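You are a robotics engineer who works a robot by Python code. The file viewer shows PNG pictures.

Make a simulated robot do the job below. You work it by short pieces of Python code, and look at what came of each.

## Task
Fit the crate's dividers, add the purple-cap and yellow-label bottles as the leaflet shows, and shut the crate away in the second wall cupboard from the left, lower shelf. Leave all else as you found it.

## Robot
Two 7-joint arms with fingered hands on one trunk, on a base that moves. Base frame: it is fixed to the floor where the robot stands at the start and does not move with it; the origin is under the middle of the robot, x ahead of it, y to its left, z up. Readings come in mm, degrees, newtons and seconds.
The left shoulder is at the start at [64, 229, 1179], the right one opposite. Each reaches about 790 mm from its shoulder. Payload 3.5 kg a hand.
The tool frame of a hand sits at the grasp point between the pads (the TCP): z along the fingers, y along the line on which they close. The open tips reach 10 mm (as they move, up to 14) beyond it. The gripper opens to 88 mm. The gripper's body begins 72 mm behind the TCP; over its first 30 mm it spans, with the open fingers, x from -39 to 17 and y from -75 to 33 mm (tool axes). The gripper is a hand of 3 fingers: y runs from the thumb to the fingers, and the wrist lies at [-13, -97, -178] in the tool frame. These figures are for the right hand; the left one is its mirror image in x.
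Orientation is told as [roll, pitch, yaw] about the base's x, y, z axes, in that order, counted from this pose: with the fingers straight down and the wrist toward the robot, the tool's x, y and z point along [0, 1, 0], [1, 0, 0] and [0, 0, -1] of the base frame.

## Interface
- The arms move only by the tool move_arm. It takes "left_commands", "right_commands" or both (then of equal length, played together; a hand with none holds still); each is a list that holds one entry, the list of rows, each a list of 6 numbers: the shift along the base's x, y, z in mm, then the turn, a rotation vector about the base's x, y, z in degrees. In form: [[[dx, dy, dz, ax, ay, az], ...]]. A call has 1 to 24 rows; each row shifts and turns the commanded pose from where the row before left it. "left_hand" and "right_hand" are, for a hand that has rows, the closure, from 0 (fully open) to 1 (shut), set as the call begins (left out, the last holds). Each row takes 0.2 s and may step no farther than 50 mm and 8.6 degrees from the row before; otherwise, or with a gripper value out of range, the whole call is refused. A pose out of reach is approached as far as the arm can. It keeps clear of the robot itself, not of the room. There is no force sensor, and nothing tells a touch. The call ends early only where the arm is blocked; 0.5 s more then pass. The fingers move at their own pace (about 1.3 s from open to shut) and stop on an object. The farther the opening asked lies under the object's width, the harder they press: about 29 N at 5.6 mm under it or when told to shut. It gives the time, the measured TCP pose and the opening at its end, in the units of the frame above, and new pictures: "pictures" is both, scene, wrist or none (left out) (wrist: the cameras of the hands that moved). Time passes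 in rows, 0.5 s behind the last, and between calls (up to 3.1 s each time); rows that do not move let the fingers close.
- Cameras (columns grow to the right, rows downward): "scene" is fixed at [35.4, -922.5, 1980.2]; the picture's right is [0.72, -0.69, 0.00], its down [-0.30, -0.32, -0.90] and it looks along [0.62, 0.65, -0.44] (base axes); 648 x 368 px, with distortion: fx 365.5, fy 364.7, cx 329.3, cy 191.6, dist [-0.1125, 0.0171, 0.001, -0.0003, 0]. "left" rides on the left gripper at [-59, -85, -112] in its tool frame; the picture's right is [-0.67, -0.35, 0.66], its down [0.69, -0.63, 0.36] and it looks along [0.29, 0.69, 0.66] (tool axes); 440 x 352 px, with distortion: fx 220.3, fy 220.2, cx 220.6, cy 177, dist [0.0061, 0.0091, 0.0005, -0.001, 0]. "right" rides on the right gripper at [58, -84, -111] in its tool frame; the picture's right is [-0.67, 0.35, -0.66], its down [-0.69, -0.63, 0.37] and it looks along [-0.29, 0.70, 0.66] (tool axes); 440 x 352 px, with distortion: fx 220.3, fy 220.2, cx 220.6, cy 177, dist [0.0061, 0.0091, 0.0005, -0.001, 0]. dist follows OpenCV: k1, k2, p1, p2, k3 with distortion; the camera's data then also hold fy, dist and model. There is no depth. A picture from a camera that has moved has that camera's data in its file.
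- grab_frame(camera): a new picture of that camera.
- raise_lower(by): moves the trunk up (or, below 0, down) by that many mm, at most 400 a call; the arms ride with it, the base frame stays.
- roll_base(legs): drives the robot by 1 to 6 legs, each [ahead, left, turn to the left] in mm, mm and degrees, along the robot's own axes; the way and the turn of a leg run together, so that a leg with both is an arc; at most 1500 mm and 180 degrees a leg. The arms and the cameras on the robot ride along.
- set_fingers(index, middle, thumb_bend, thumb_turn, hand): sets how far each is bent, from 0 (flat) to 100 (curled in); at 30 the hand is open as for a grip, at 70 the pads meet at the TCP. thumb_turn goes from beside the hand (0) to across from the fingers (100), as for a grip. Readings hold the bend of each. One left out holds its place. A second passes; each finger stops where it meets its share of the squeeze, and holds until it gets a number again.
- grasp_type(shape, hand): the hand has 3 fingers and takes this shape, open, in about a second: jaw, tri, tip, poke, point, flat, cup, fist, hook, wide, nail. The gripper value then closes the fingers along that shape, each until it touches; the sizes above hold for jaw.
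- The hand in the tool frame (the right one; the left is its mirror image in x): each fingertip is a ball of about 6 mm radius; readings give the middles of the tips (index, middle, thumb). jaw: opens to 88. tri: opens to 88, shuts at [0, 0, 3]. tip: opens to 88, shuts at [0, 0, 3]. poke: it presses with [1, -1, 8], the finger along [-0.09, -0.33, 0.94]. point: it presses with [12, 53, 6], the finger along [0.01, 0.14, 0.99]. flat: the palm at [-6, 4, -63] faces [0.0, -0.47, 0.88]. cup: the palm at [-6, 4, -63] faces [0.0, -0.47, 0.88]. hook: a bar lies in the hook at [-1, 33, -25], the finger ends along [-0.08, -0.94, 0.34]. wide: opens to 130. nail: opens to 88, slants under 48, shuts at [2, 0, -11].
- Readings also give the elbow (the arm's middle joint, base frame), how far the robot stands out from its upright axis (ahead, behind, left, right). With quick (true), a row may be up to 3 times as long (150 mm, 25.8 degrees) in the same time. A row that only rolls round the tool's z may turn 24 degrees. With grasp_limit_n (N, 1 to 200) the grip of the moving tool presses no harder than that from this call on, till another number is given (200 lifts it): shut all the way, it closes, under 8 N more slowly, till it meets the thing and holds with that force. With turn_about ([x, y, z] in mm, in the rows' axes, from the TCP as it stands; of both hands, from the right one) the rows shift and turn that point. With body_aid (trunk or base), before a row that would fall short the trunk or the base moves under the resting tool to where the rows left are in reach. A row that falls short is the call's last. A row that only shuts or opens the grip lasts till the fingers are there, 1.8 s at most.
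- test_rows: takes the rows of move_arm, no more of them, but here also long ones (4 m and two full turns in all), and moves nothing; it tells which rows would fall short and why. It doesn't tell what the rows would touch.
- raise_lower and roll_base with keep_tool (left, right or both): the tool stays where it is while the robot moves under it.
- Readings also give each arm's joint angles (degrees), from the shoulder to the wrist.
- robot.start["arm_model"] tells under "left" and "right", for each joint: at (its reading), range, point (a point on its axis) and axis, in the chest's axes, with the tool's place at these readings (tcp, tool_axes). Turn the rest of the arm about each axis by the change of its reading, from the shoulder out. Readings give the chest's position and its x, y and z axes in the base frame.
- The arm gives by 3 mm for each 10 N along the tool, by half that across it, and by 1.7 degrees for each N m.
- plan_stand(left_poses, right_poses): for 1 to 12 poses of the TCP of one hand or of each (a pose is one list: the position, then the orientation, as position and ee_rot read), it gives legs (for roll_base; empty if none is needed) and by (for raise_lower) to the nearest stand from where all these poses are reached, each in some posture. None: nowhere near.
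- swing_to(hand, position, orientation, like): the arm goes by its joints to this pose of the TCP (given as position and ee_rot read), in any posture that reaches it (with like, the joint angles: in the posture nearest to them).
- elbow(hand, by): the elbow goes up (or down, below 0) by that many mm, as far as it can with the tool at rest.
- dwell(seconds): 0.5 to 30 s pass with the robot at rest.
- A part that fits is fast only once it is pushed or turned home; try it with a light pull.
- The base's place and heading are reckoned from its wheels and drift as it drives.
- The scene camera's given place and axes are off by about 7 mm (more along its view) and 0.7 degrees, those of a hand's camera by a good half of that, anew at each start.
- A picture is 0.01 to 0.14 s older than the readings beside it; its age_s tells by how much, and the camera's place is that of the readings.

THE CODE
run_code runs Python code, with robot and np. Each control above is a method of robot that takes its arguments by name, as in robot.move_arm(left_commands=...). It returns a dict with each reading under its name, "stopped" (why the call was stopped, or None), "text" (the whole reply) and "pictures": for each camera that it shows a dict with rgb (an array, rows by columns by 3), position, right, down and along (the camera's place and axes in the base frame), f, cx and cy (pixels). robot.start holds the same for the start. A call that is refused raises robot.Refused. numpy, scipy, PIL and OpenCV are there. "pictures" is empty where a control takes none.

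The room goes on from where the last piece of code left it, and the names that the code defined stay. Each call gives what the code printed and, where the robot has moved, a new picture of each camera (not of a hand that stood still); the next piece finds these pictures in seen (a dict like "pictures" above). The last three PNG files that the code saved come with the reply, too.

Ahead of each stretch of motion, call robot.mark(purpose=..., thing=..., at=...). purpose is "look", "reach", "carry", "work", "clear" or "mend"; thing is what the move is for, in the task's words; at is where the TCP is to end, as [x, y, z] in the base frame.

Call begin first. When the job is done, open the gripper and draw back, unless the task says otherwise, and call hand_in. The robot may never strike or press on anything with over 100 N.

Request:
begin()

```text
The code runs in /workdir/runs/start0.
t: 0.0
left_position: [405.0, -30.2, 1373.5]
left_ee_rot: [0.0, -0.1, 0.0]
left_finger_gap: 87.5
left_shape: jaw
left_bend: [30.0, 30.0, 30.0, 97.0]
left_fingertips: [[-5.0, 48.6, 1.7], [9.1, 50.1, 3.5], [-0.4, -49.9, 0.5]]
left_joint angles: [157.6, 39.6, -89.3, 72.7, -104.7, 115.7, -152.5]
left_elbow: [215.3, 232.7, 1441.0]
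right_position: [399.5, -403.4, 1392.6]
right_ee_rot: [0.1, 0.0, -0.1]
right_finger_gap: 87.6
right_shape: jaw
right_bend: [30.0, 30.0, 30.0, 97.0]
right_fingertips: [[4.8, 49.6, 2.0], [-9.0, 50.4, 2.8], [-0.2, -50.1, 1.4]]
right_joint angles: [129.5, 89.9, -56.6, 77.1, 158.4, -152.4, 83.6]
right_elbow: [170.5, -474.9, 1324.9]
trunk travel left (down, up): [-225.0, 230.0]
robot x, y, heading: [1.5, 1.1, 0.1]
stands out: [469.0, 256.0, 299.0, 539.0]
chest position: [15.3, -1.3, 1148.0]
chest axes: [[0.9899, 0.0002, -0.1421], [0.0, 1.0, 0.0015], [0.1421, -0.0015, 0.9899]]
at 0 s; pictures: scene, right, left
```

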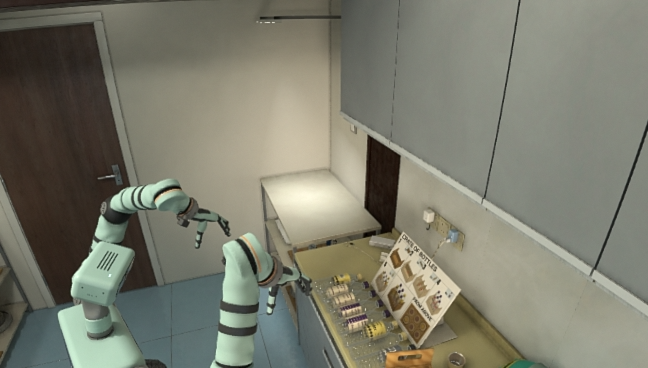

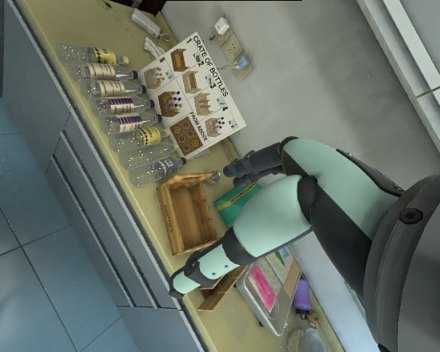

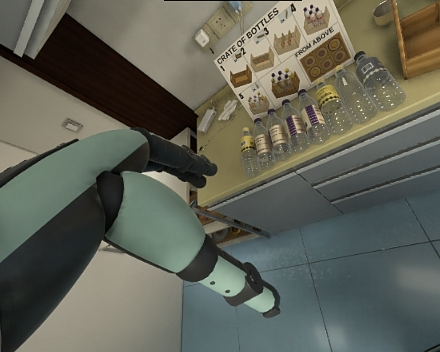

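```python
import numpy as np, cv2, json
from PIL import Image
S=robot.start
print(S.keys())
for k,p in S['pictures'].items():
    print(k,{a:(b if a!='rgb' else b.shape) for a,b in p.items()})
print(S['arm_model'])
def save(rgb,name,scale=3,box=None):
    a=rgb
    if box: a=a[box[1]:box[3],box[0]:box[2]]
    a=cv2.resize(np.ascontiguousarray(a),None,fx=scale,fy=scale,interpolation=cv2.INTER_CUBIC)
    Image.fromarray(a).save(name)
save(S['pictures']['scene']['rgb'],'s.png',3)
save(S['pictures']['right']['rgb'],'r.png',3)
save(S['pictures']['left']['rgb'],'l.png',3)
```

```text
dict_keys(['stopped', 'text', 't', 'left_position', 'left_ee_rot', 'left_finger_gap', 'left_shape', 'left_bend', 'left_fingertips', 'left_joint angles', 'left_elbow', 'right_position', 'right_ee_rot', 'right_finger_gap', 'right_shape', 'right_bend', 'right_fingertips', 'right_joint angles', 'right_elbow', 'trunk travel left (down, up)', 'robot x, y, heading', 'stands out', 'chest position', 'chest axes', 'pictures', 'arm_model'])
scene {'position': array([  35.4, -922.5, 1980.2]), 'right': array([ 0.7248, -0.689 ,  0.    ]), 'down': array([-0.3036, -0.3193, -0.8977]), 'along': array([ 0.6185,  0.6506, -0.4406]), 'f': 365.5, 'cx': 329.3, 'cy': 191.6, 'fy': 364.7, 'dist': array([-0.1125,  0.0171,  0.001 , -0.0003,  0.    ]), 'model': 'radial', 'age_s': 0.108, 'rgb': (368, 648, 3)}
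right {'position': array([ 315.2, -345.2, 1500.9]), 'right': array([ 0.3482, -0.6705,  0.6552]), 'down': array([-0.6293, -0.6852, -0.3668]), 'along': array([ 0.6948, -0.2846, -0.6605]), 'f': 220.3, 'cx': 220.6, 'cy': 177.0, 'fy': 220.2, 'dist': array([ 0.0061,  0.0091,  0.0005, -0.001 ,  0.    ]), 'model': 'radial', 'age_s': 0.106, 'rgb': (352, 440, 3)}
left {'position': array([ 319.6,  -87.6, 1484.1]), 'right': array([-0.3487, -0.6686, -0.6568]), 'down': array([-0.6293,  0.6863, -0.3646]), 'along': array([ 0.6945,  0.2862, -0.6601]), 'f': 220.3, 'cx': 220.6, 'cy': 177.0, 'fy': 220.2, 'dist': array([ 0.0061,  0.0091,  0.0005, -0.001 ,  0.    ]), 'model': 'radial', 'age_s': 0.1, 'rgb': (352, 440, 3)}
{'left': {'at': [157.61, 39.59, -89.31, 72.7, -104.73, 115.7, -152.51], 'range': [[-66.0, 170.0], [-23.0, 147.0], [-147.0, 147.0], [2.0, 144.0], [-164.0, 164.0], [-164.0, 164.0], [-172.0, 172.0]], 'point': [[37.2, 174.7, 0.6], [44.7, 230.9, 37.2], [76.3, 241.0, 121.2], [153.9, 236.3, 319.2], [183.6, 164.6, 375.7], [228.6, -12.4, 442.3], [267.7, -12.5, 403.6]], 'axis': [[0.0005, -0.9558, -0.2941], [-0.9255, -0.1118, 0.3618], [-0.3499, -0.1128, -0.93], [0.9272, 0.1, -0.361], [-0.2317, 0.9103, -0.343], [-0.0735, 0.7697, 0.6342], [-0.7103, 0.002, 0.7039]], 'slides': [False, False, False, False, False, False, False], 'tcp': [350.1, -25.5, 280.3], 'tool_axes': [[0.0005, 1.0, -0.0024], [0.9896, -0.0002, 0.1437], [0.1437, -0.0024, -0.9896]]}, 'right': {'at': [129.51, 89.94, -56.62, 77.05, 158.36, -152.42, 83.57], 'range': [[-66.0, 170.0], [-23.0, 147.0], [-147.0, 147.0], [2.0, 144.0], [-164.0, 164.0], [-164.0, 164.0], [-172.0, 172.0]], 'point': [[37.1, -171.3, 1.2], [52.4, -229.0, 32.4], [72.9, -306.3, 74.4], [128.5, -471.9, 195.8], [161.3, -471.1, 285.9], [221.2, -411.2, 460.9], [260.3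, -411.3, 422.3]], 'axis': [[-0.0009, -0.9549, 0.2969], [0.6379, -0.2292, -0.7352], [0.2275, -0.856, 0.4643], [-0.9375, -0.0636, 0.3423], [0.3077, 0.3083, 0.9001], [0.9605, -0.0977, 0.2608], [0.7114, -0.0023, -0.7028]], 'slides': [False, False, False, False, False, False, False], 'tcp': [342.8, -399.0, 299.0], 'tool_axes': [[0.0012, 1.0, -0.002], [0.9894, -0.0009, 0.1451], [0.1451, -0.0021, -0.9894]]}}
at 0 s; pictures: s.png, r.png, l.png
```

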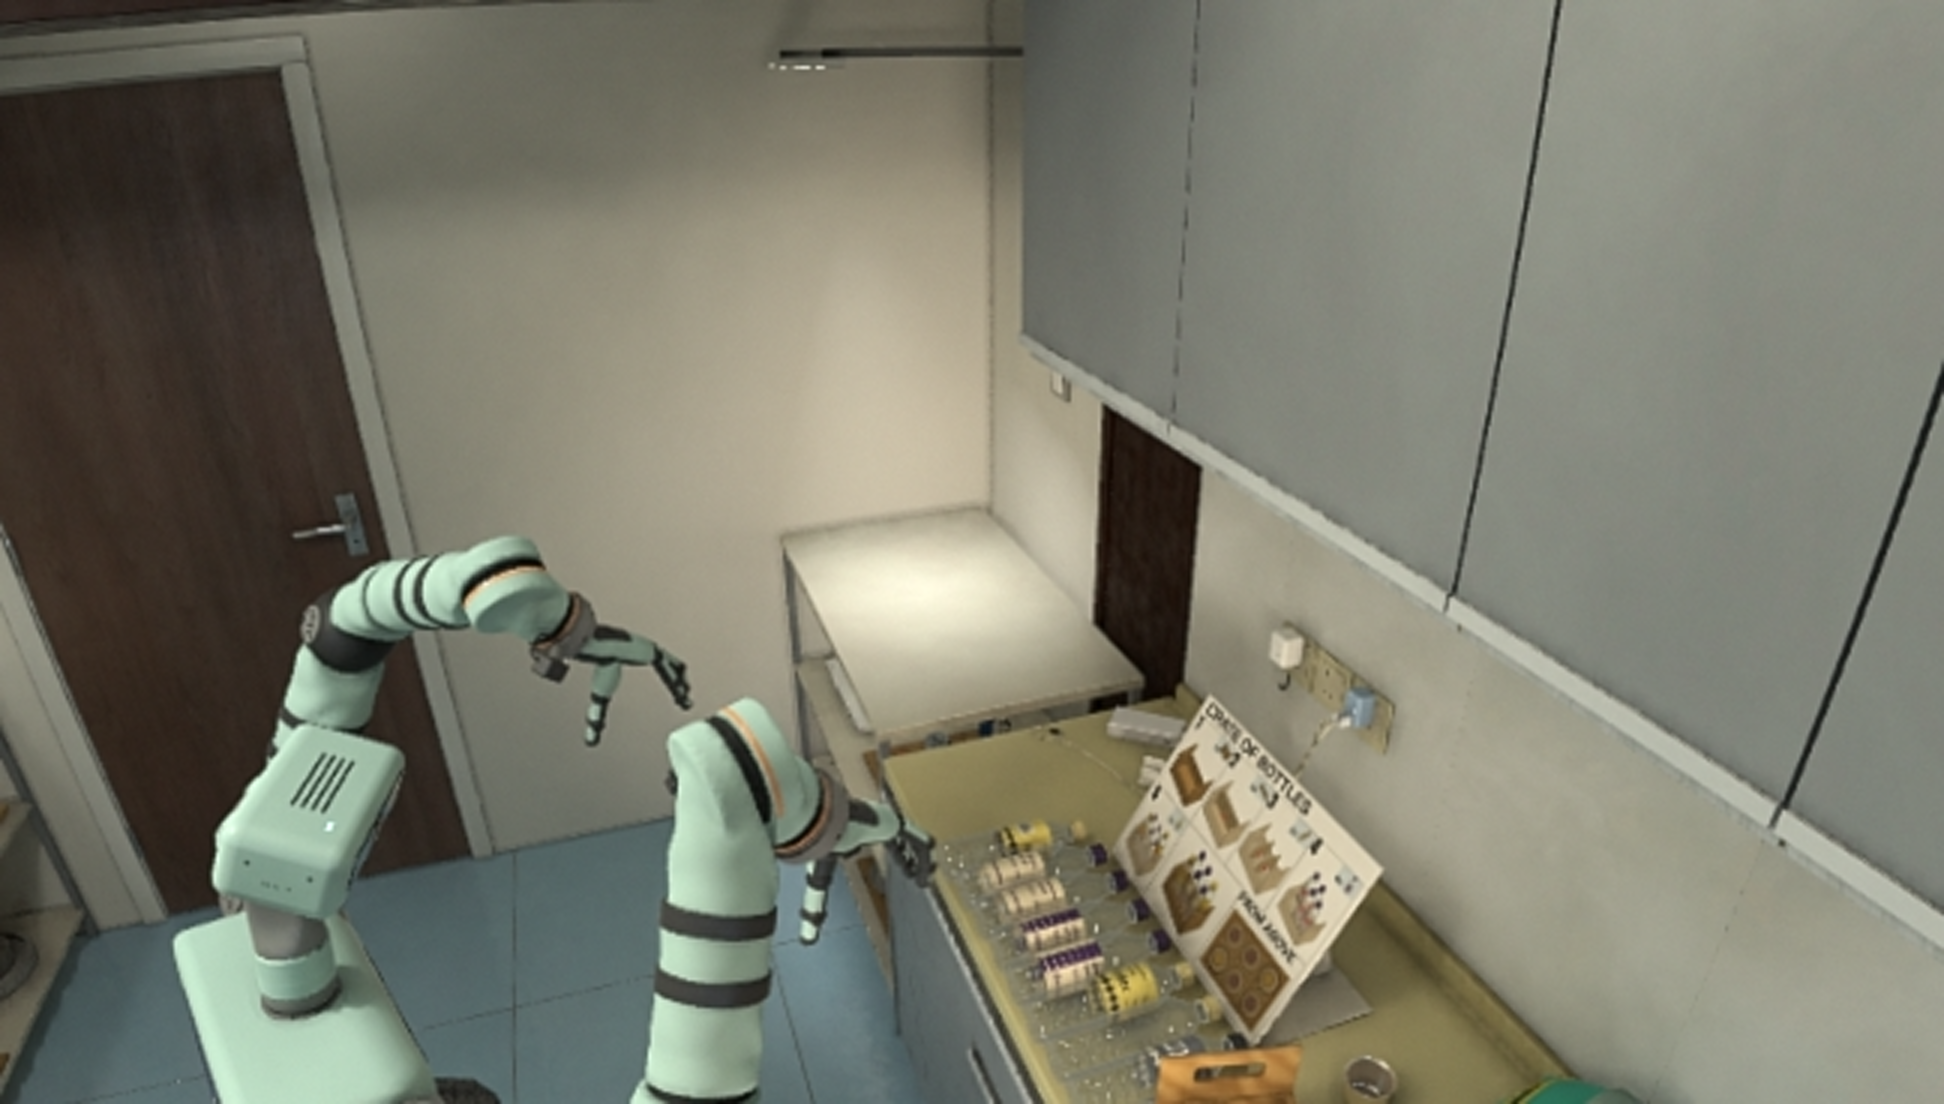

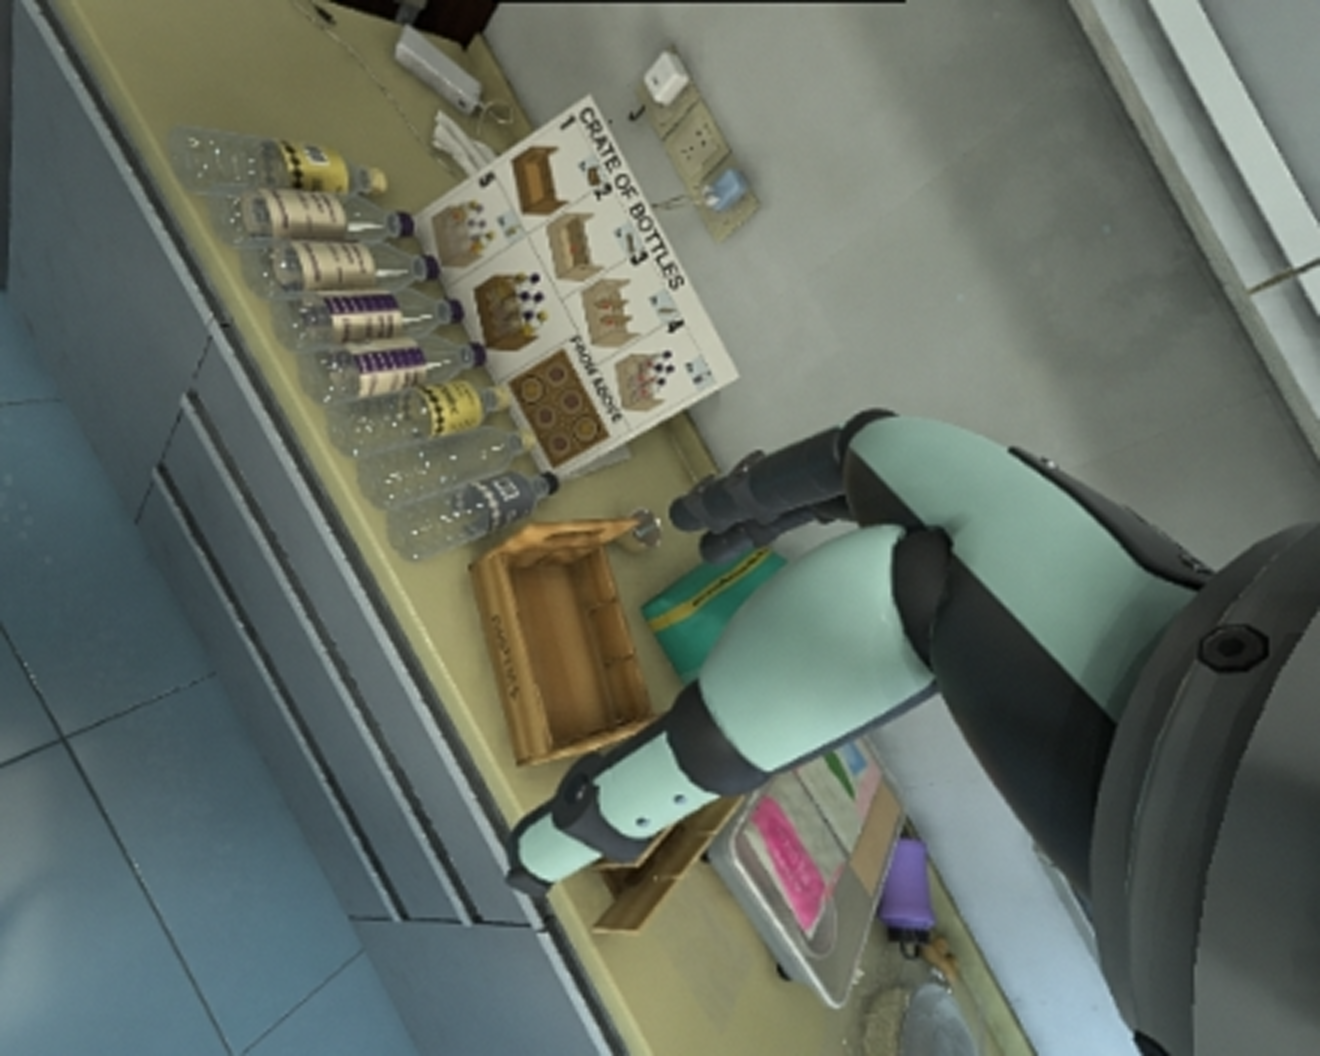

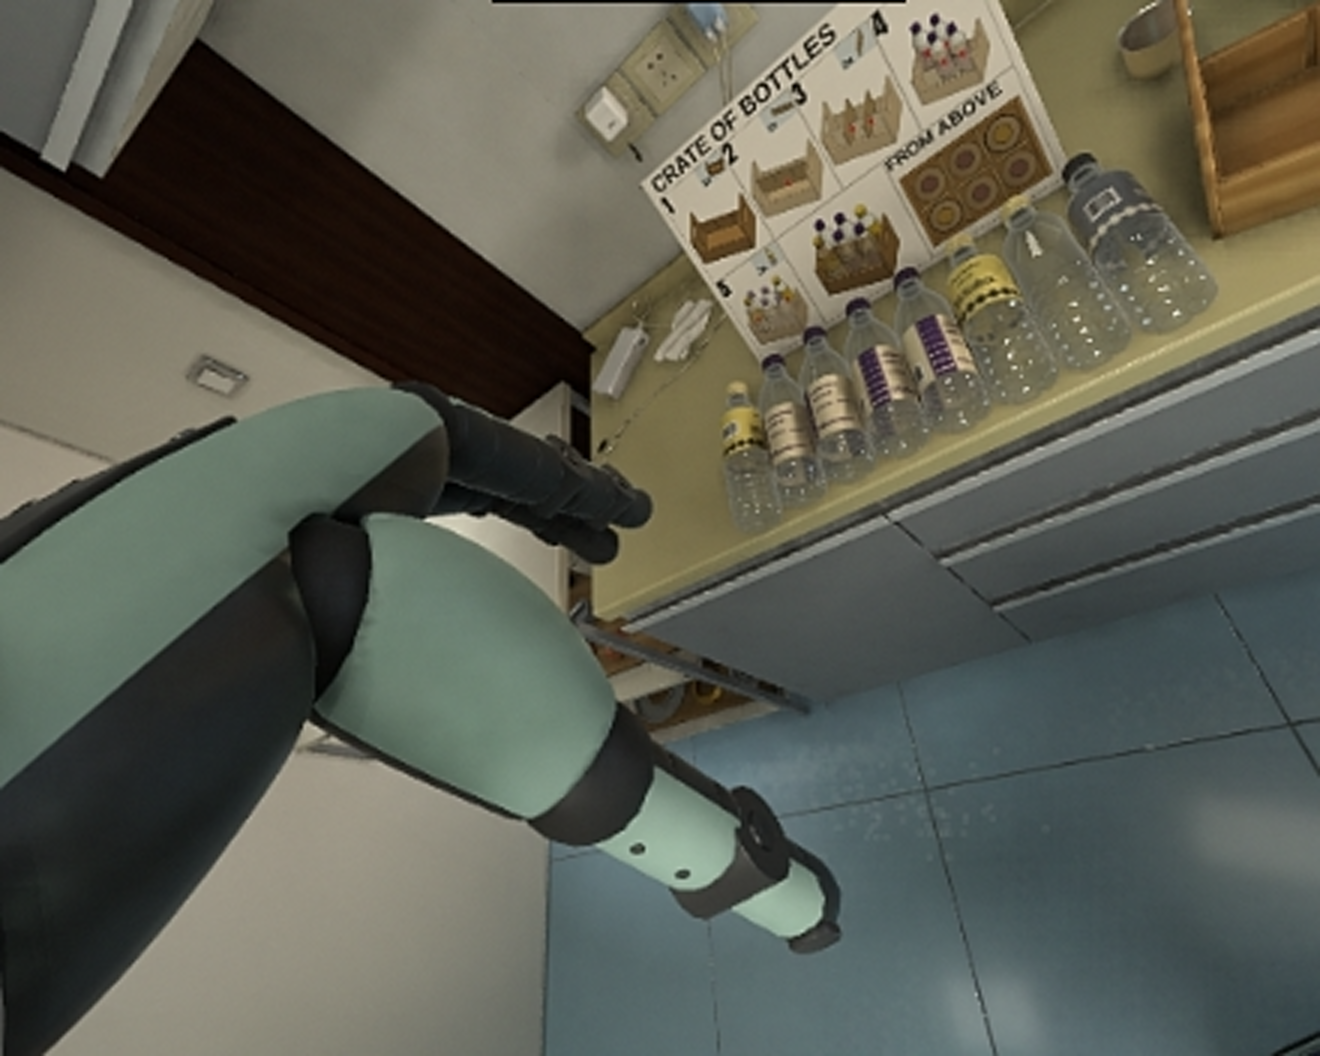

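```python
from scipy.spatial.transform import Rotation as Rot
def K(p): return np.array([[p['f'],0,p['cx']],[0,p.get('fy',p['f']),p['cy']],[0,0,1.]])
def Rc(p):
    R=np.array([p['right'],p['down'],p['along']],float)
    u,s,vt=np.linalg.svd(R); return u@vt
def ray(p,uv):
    n=cv2.undistortPointsIter(np.array([[uv]],float),K(p),np.array(p['dist'],float),None,None,(3,50,1e-9))[0,0]
    d=Rc(p).T@np.array([n[0],n[1],1.]); return np.array(p['position'],float),d/np.linalg.norm(d)
def proj(p,X):
    X=np.atleast_2d(np.array(X,float)); Xc=(X-p['position'])@Rc(p).T
    uv,_=cv2.projectPoints(Xc,np.zeros(3),np.zeros(3),K(p),np.array(p['dist'],float))
    uv=uv[:,0]; uv[Xc[:,2]<1]=-1e4
    return uv
def onplane(p,uv,val,ax=2):
    o,d=ray(p,uv); return o+d*(val-o[ax])/d[ax]
def tri(*obs):
    A=np.zeros((3,3));b=np.zeros(3);rs=[]
    for p,uv in obs:
        o,d=ray(p,uv);M=np.eye(3)-np.outer(d,d);A+=M;b+=M@o;rs.append((o,M))
    X=np.linalg.solve(A,b); return X.round(1),[round(float(np.linalg.norm(M@(X-o))),1) for o,M in rs]
def zoom(p,box,name,scale=6,grid=10,pts=None,gamma=1.0):
    a=p['rgb'] if isinstance(p,dict) else p
    x0,y0,x1,y1=box
    c=np.ascontiguousarray(a[y0:y1,x0:x1])
    if gamma!=1: c=(255*(c/255.)**gamma).astype(np.uint8)
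    c=cv2.resize(c,None,fx=scale,fy=scale,interpolation=cv2.INTER_CUBIC)
    if grid:
        for x in range((x0//grid+1)*grid,x1,grid):
            X=int((x-x0+.5)*scale); cv2.line(c,(X,0),(X,8),(255,255,0),1); cv2.putText(c,str(x),(X-12,20),0,0.4,(255,255,0),1)
        for y in range((y0//grid+1)*grid,y1,grid):
            Y=int((y-y0+.5)*scale); cv2.line(c,(0,Y),(8,Y),(255,255,0),1); cv2.putText(c,str(y),(10,Y+4),0,0.4,(255,255,0),1)
        for x in range((x0//grid+1)*grid,x1,grid):
            for y in range((y0//grid+1)*grid,y1,grid):
                cv2.circle(c,(int((x-x0+.5)*scale),int((y-y0+.5)*scale)),1,(0,255,255),-1)
    if pts is not None:
        for u,v in pts: cv2.circle(c,(int((u-x0+.5)*scale),int((v-y0+.5)*scale)),3,(255,0,0),-1)
    Image.fromarray(c).save(name)
def virt(p,target,name=None,f=800,size=(1000,800),up=(0,0,1),gamma=1.0):
    # virtual upright pinhole view from same position
    o=np.array(p['position'],float); al=np.array(target,float)-o; al/=np.linalg.norm(al)
    r=np.cross(al,up); r/=np.linalg.norm(r); d=np.cross(al,r)
    W,H=size; u,v=np.meshgrid(np.arange(W),np.arange(H))
    D=al+((u-W/2)/f)[...,None]*r+((v-H/2)/f)[...,None]*d
    uv=proj(p,o+D.reshape(-1,3)*1000).reshape(H,W,2).astype(np.float32)
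    im=cv2.remap(p['rgb'],uv[...,0],uv[...,1],cv2.INTER_CUBIC)
    if gamma!=1: im=(255*(im/255.)**gamma).astype(np.uint8)
    q=dict(position=o,right=r,down=d,along=al,f=f,fy=f,cx=W/2,cy=H/2,dist=np.zeros(5),rgb=im)
    if name: Image.fromarray(im).save(name)
    return q
P0=S['pictures']
zoom(P0['left'],(205,0,375,130),'a.png',8)
zoom(P0['right'],(130,25,255,165),'b.png',8)
zoom(P0['scene'],(300,220,480,368),'c.png',7)
```

```text
at 0 s; pictures: a.png, b.png, c.png
```

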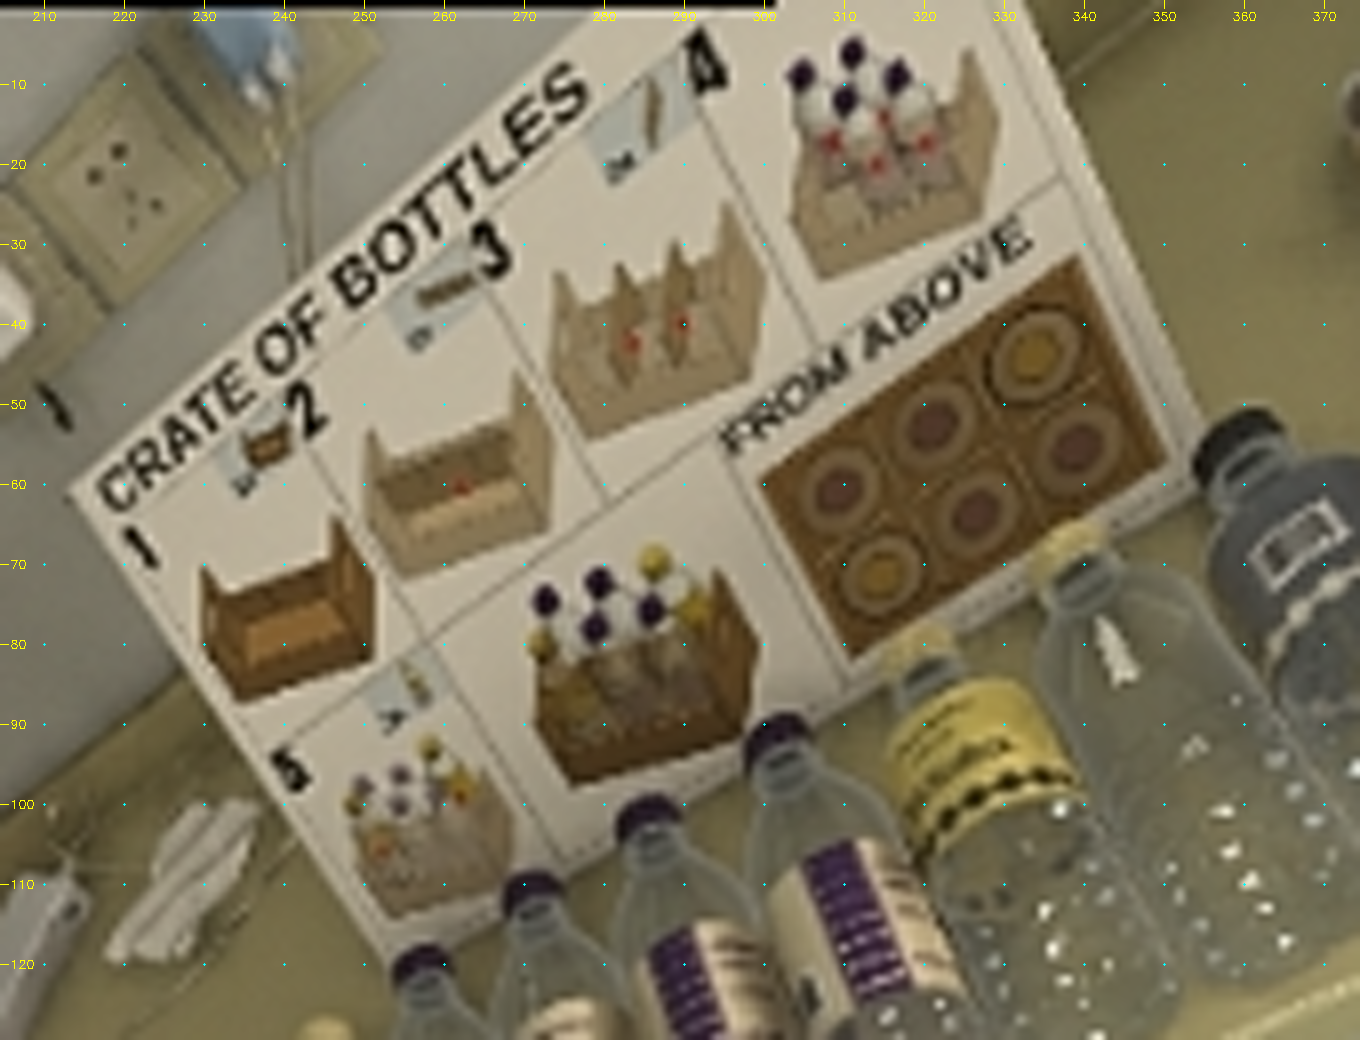

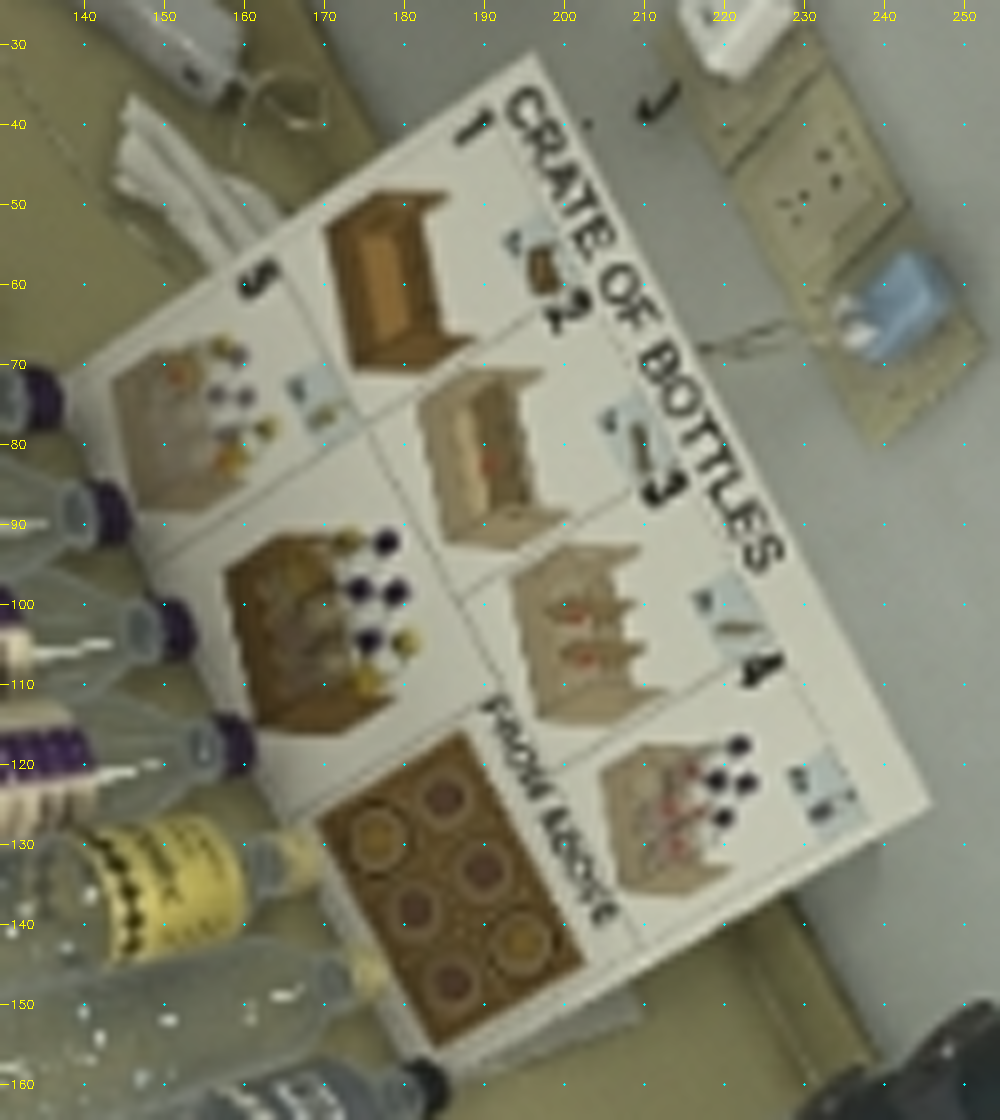

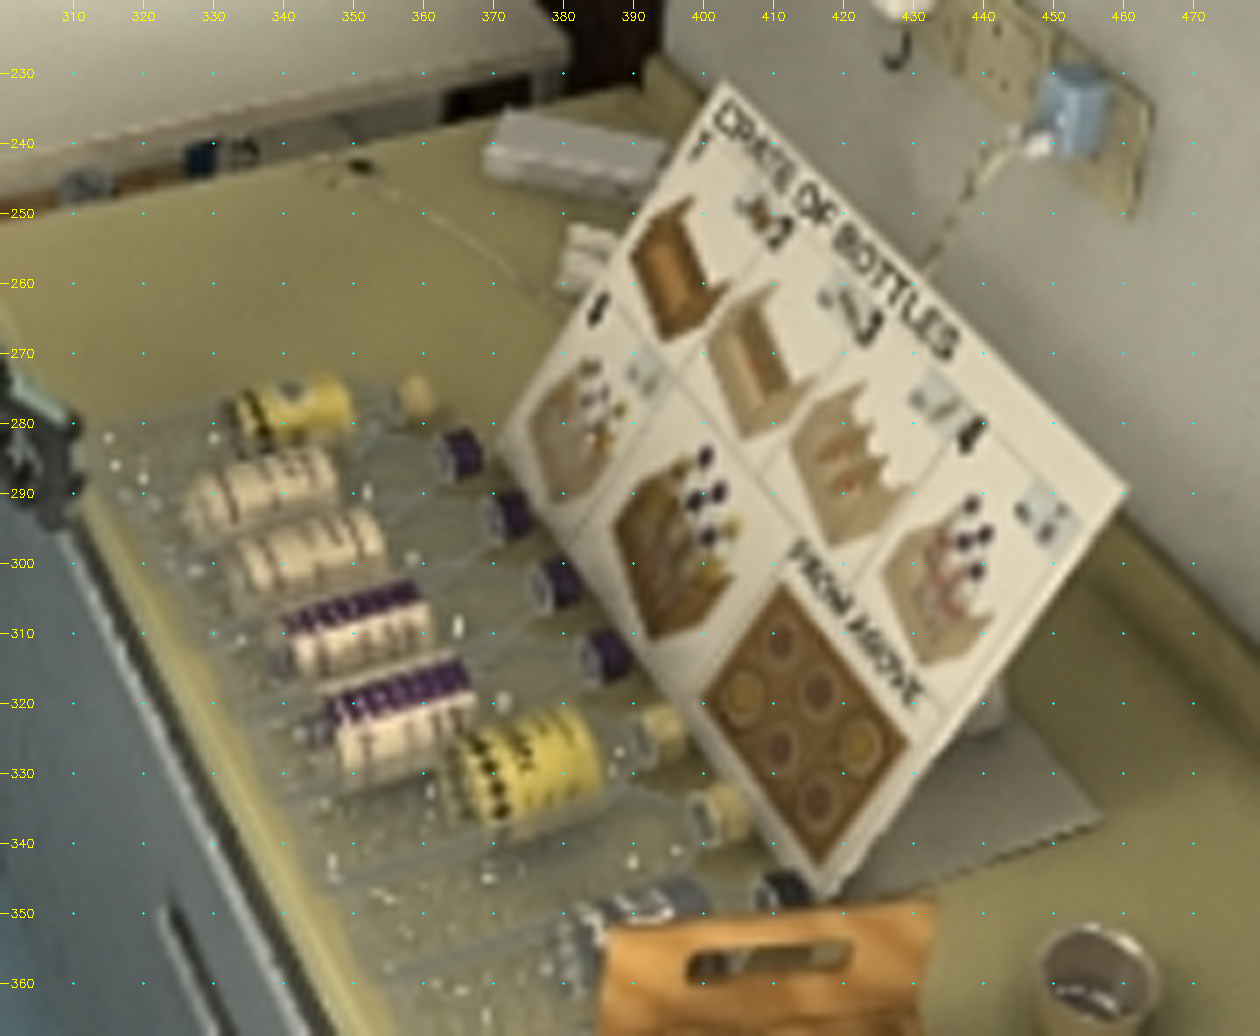

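```python
zoom(P0['left'],(230,40,440,190),'a.png',7)
zoom(P0['right'],(50,30,230,200),'b.png',7)
zoom(P0['right'],(140,160,310,330),'c.png',7)
```

```text
at 0 s; pictures: a.png, b.png, c.png
```

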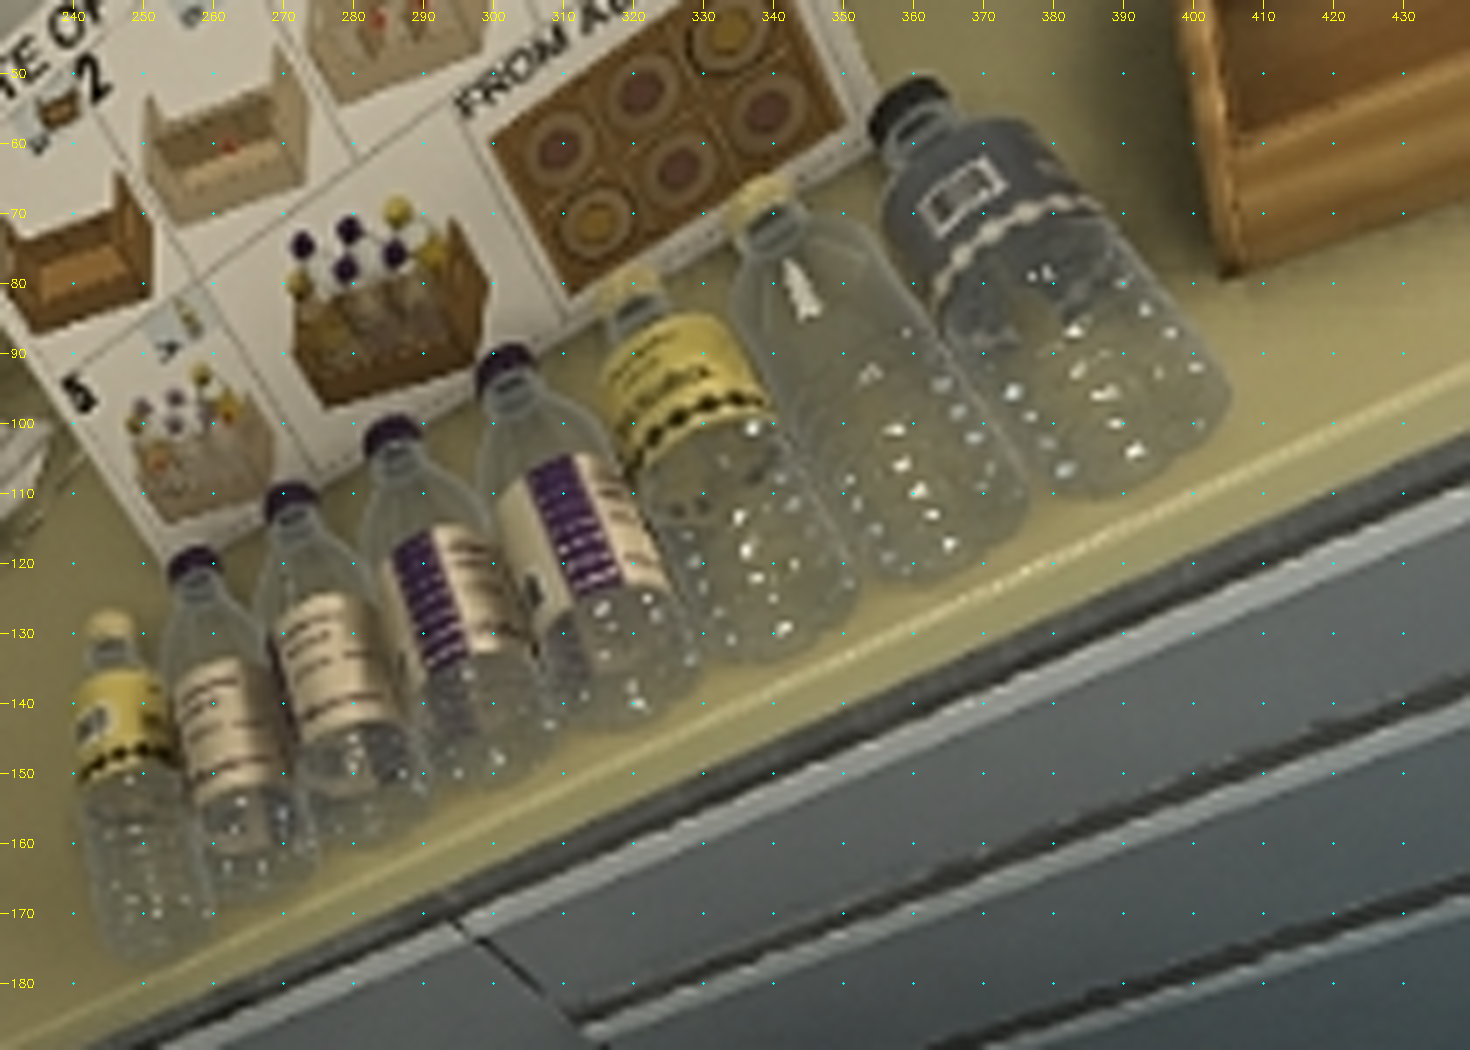

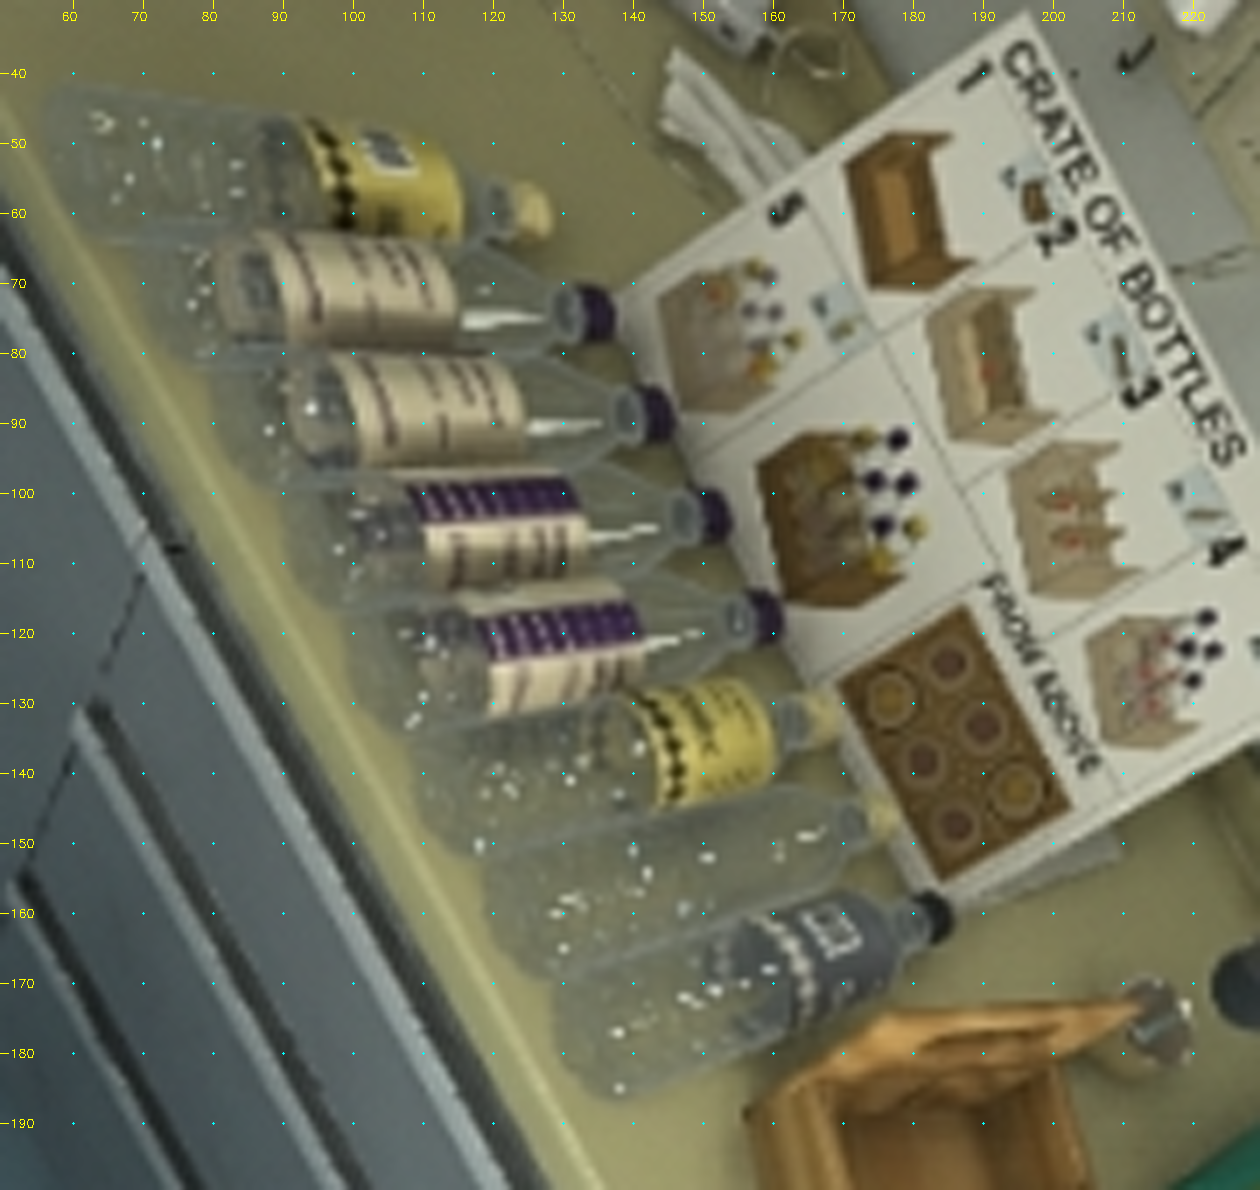

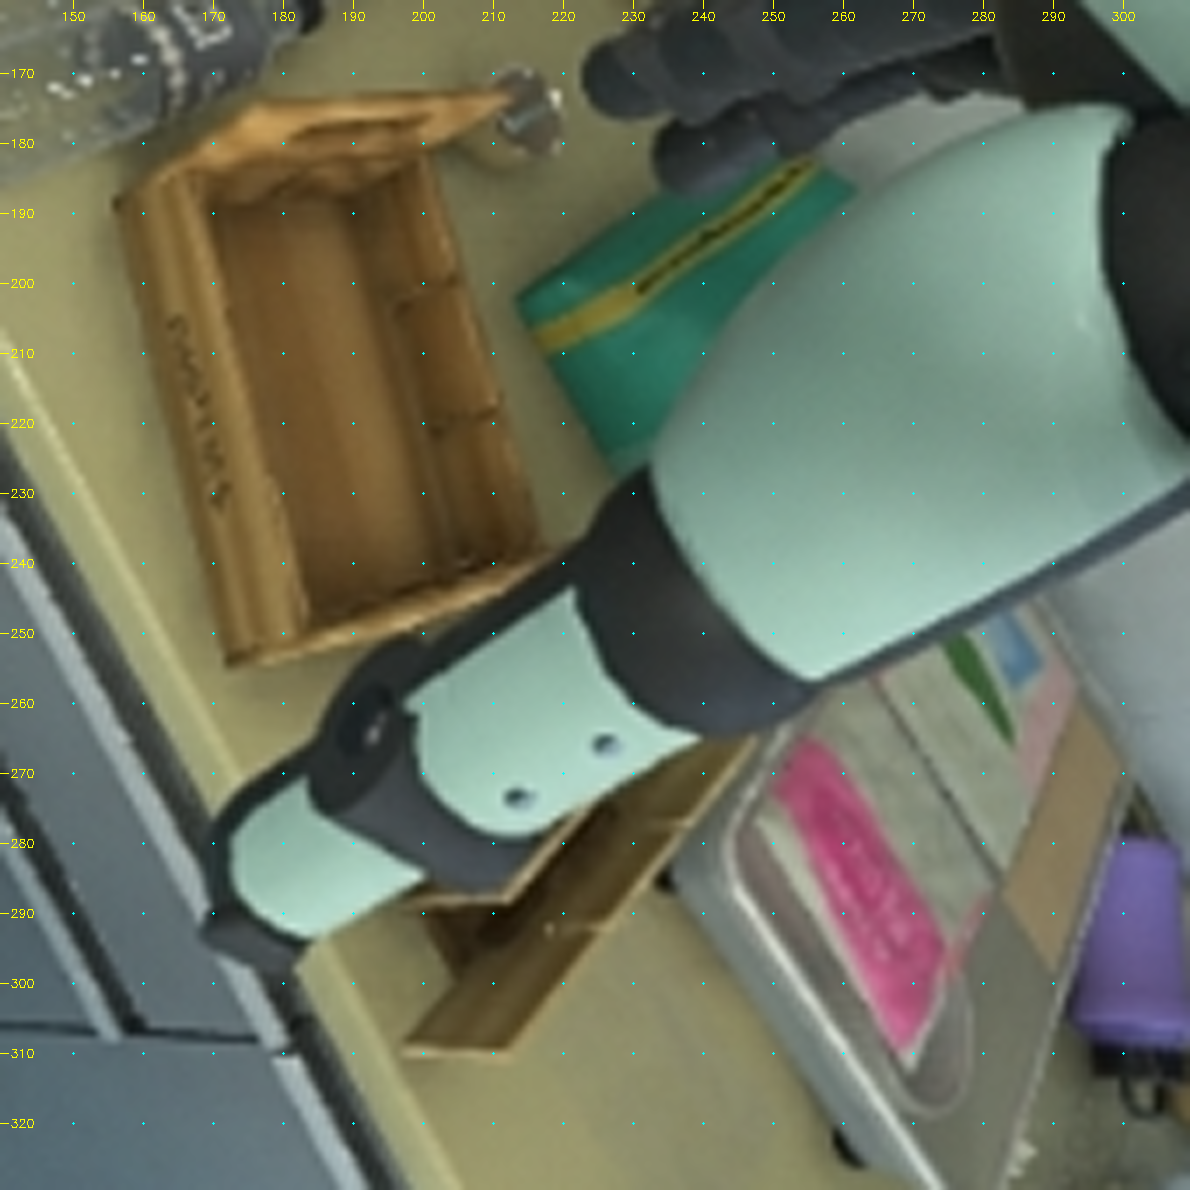

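```python
L,R_,C=P0['left'],P0['right'],P0['scene']
capsL=[(245,129.5),(257.3,120.3),(271,111),(285.5,101.5),(301.6,92),(319,80.5),(337.5,68),(359.3,55)]
capsR=[(125.6,60),(134.3,74.4),(143.3,88.8),(151.3,103.3),(158.8,118),(167,131.3),(175.3,146),(182.8,160.5)]
capsC=[(358.8,276.5),(365.5,284.3),(372.3,293.3),(379.3,303),(386.3,313.3),(393.7,324),(402.3,335.5),(411.3,347)]
for a,b,c in zip(capsL,capsR,capsC): print(tri((L,a),(R_,b)),tri((L,a),(R_,b),(C,c)))
print('leaflet TL',tri((L,(212.7,61)),(R_,(196,31))),tri((L,(212.7,61)),(R_,(196,31)),(C,(403,231))))
print('leaflet TR',tri((R_,(246,125)),(C,(461,289.3))))
print('crate corner',tri((L,(405,79)),(R_,(156.3,188.5))))
print('crate top far',tri((C,(433.2,348.7)),(R_,(212.5,172.7))))
print('crate top near',tri((C,(386.5,352.5)),(R_,(176,174.3))))
print('drawer gap',tri((L,(294.5,171.5)),(R_,(71.5,108))))
for uv in [(341,256),(391,139),(487,200),(594,273)]: print(ray(C,uv))
```

```text
(array([1084.8,  -25.7,  848.9]), [2.1, 2.1]) (array([1080.9,  -26.2,  854. ]), [0.8, 3.8, 3.0])
(array([1054.2,  -89.7,  858.1]), [3.4, 3.4]) (array([1056.2,  -89. ,  858.7]), [1.7, 5.1, 3.6])
(array([1028.9, -152. ,  861.4]), [2.7, 2.7]) (array([1031.2, -151.6,  861.2]), [1.5, 4.1, 2.7])
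(array([1002.8, -211.8,  863.1]), [3.4, 3.4]) (array([1007.3, -211.7,  860.5]), [2.4, 4.5, 2.1])
(array([ 976.7, -270.5,  861.5]), [3.4, 3.4]) (array([ 981.6, -270.8,  858.6]), [2.2, 4.9, 2.7])
(array([ 944.4, -327.8,  872.3]), [2.1, 2.1]) (array([ 954.8, -330. ,  862.7]), [2.3, 3.6, 1.5])
(array([ 923.9, -388. ,  869.9]), [3.3, 3.3]) (array([ 932.2, -390.6,  861.9]), [3.2, 4.1, 1.1])
(array([ 893.7, -445. ,  872.8]), [2.7, 2.7]) (array([ 906.6, -449.8,  861.8]), [2.2, 5.5, 4.1])
leaflet TL (array([1249.7, -134. , 1079.2]), [5.6, 5.6]) (array([1251.9, -132.7, 1080.8]), [3.3, 8.1, 5.3])
leaflet TR (array([1089.6, -517.5, 1070.9]), [6.3, 6.3])
crate corner (array([ 741.2, -440.1,  839.5]), [0.0, 0.0])
crate top far (array([ 886.9, -546.5,  948.3]), [3.8, 3.8])
crate top near (array([ 758. , -442.9,  952.6]), [2.5, 2.5])
drawer gap (array([829.8, -49.1, 731.7]), [1.8, 1.8])
(array([  35.4, -922.5, 1980.2]), array([ 0.57871352,  0.56288023, -0.59013262]))
(array([  35.4, -922.5, 1980.2]), array([ 0.76676193,  0.56600379, -0.30284626]))
(array([  35.4, -922.5, 1980.2]), array([ 0.85169214,  0.31039928, -0.42222362]))
(array([  35.4, -922.5, 1980.2]), array([ 0.86067354,  0.03080191, -0.50822465]))
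at 0 s; pictures: none, as the robot has not moved
```

```python
def ortho(p,z,xr,yr,name=None,res=1.0,grid=100,T=None,gamma=1.0):
    # image up = +x, image right = -y ; T maps (x,y,z)->base
    xs=np.arange(xr[1],xr[0],-res); ys=np.arange(yr[1],yr[0],-res)
    Y,X=np.meshgrid(ys,xs); Pn=np.stack([X,Y,np.full_like(X,z)],-1).reshape(-1,3).astype(float)
    if T is not None: Pn=T(Pn)
    uv=proj(p,Pn).reshape(X.shape+(2,)).astype(np.float32)
    Xc=(Pn-p['position'])@Rc(p).T
    bad=(np.hypot(Xc[:,0],Xc[:,1])>1.6*Xc[:,2]).reshape(X.shape)
    im=cv2.remap(p['rgb'],uv[...,0],uv[...,1],cv2.INTER_CUBIC); im[bad]=0
    if gamma!=1: im=(255*(im/255.)**gamma).astype(np.uint8)
    if grid:
        for x in np.arange(np.ceil(xr[0]/grid)*grid,xr[1],grid):
            r=int(round((xr[1]-x)/res)); cv2.putText(im,str(int(x)),(2,r+4),0,0.4,(255,255,0),1)
            for y in np.arange(np.ceil(yr[0]/grid)*grid,yr[1],grid):
                c=int(round((yr[1]-y)/res)); cv2.circle(im,(c,r),1,(0,255,255),-1)
        for y in np.arange(np.ceil(yr[0]/grid)*grid,yr[1],grid):
            c=int(round((yr[1]-y)/res)); cv2.putText(im,str(int(y)),(c-14,12),0,0.4,(255,255,0),1)
    if name: Image.fromarray(im).save(name)
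    return im
ortho(R_,830,(200.,1600),(-1400.,400),'a.png',1.3)
ortho(L,830,(200.,1600),(-1400.,400),'b.png',1.3)
ortho(C,830,(200.,1600),(-1400.,400),'c.png',1.3);
```

```text
at 0 s; pictures: a.png, b.png, c.png
```

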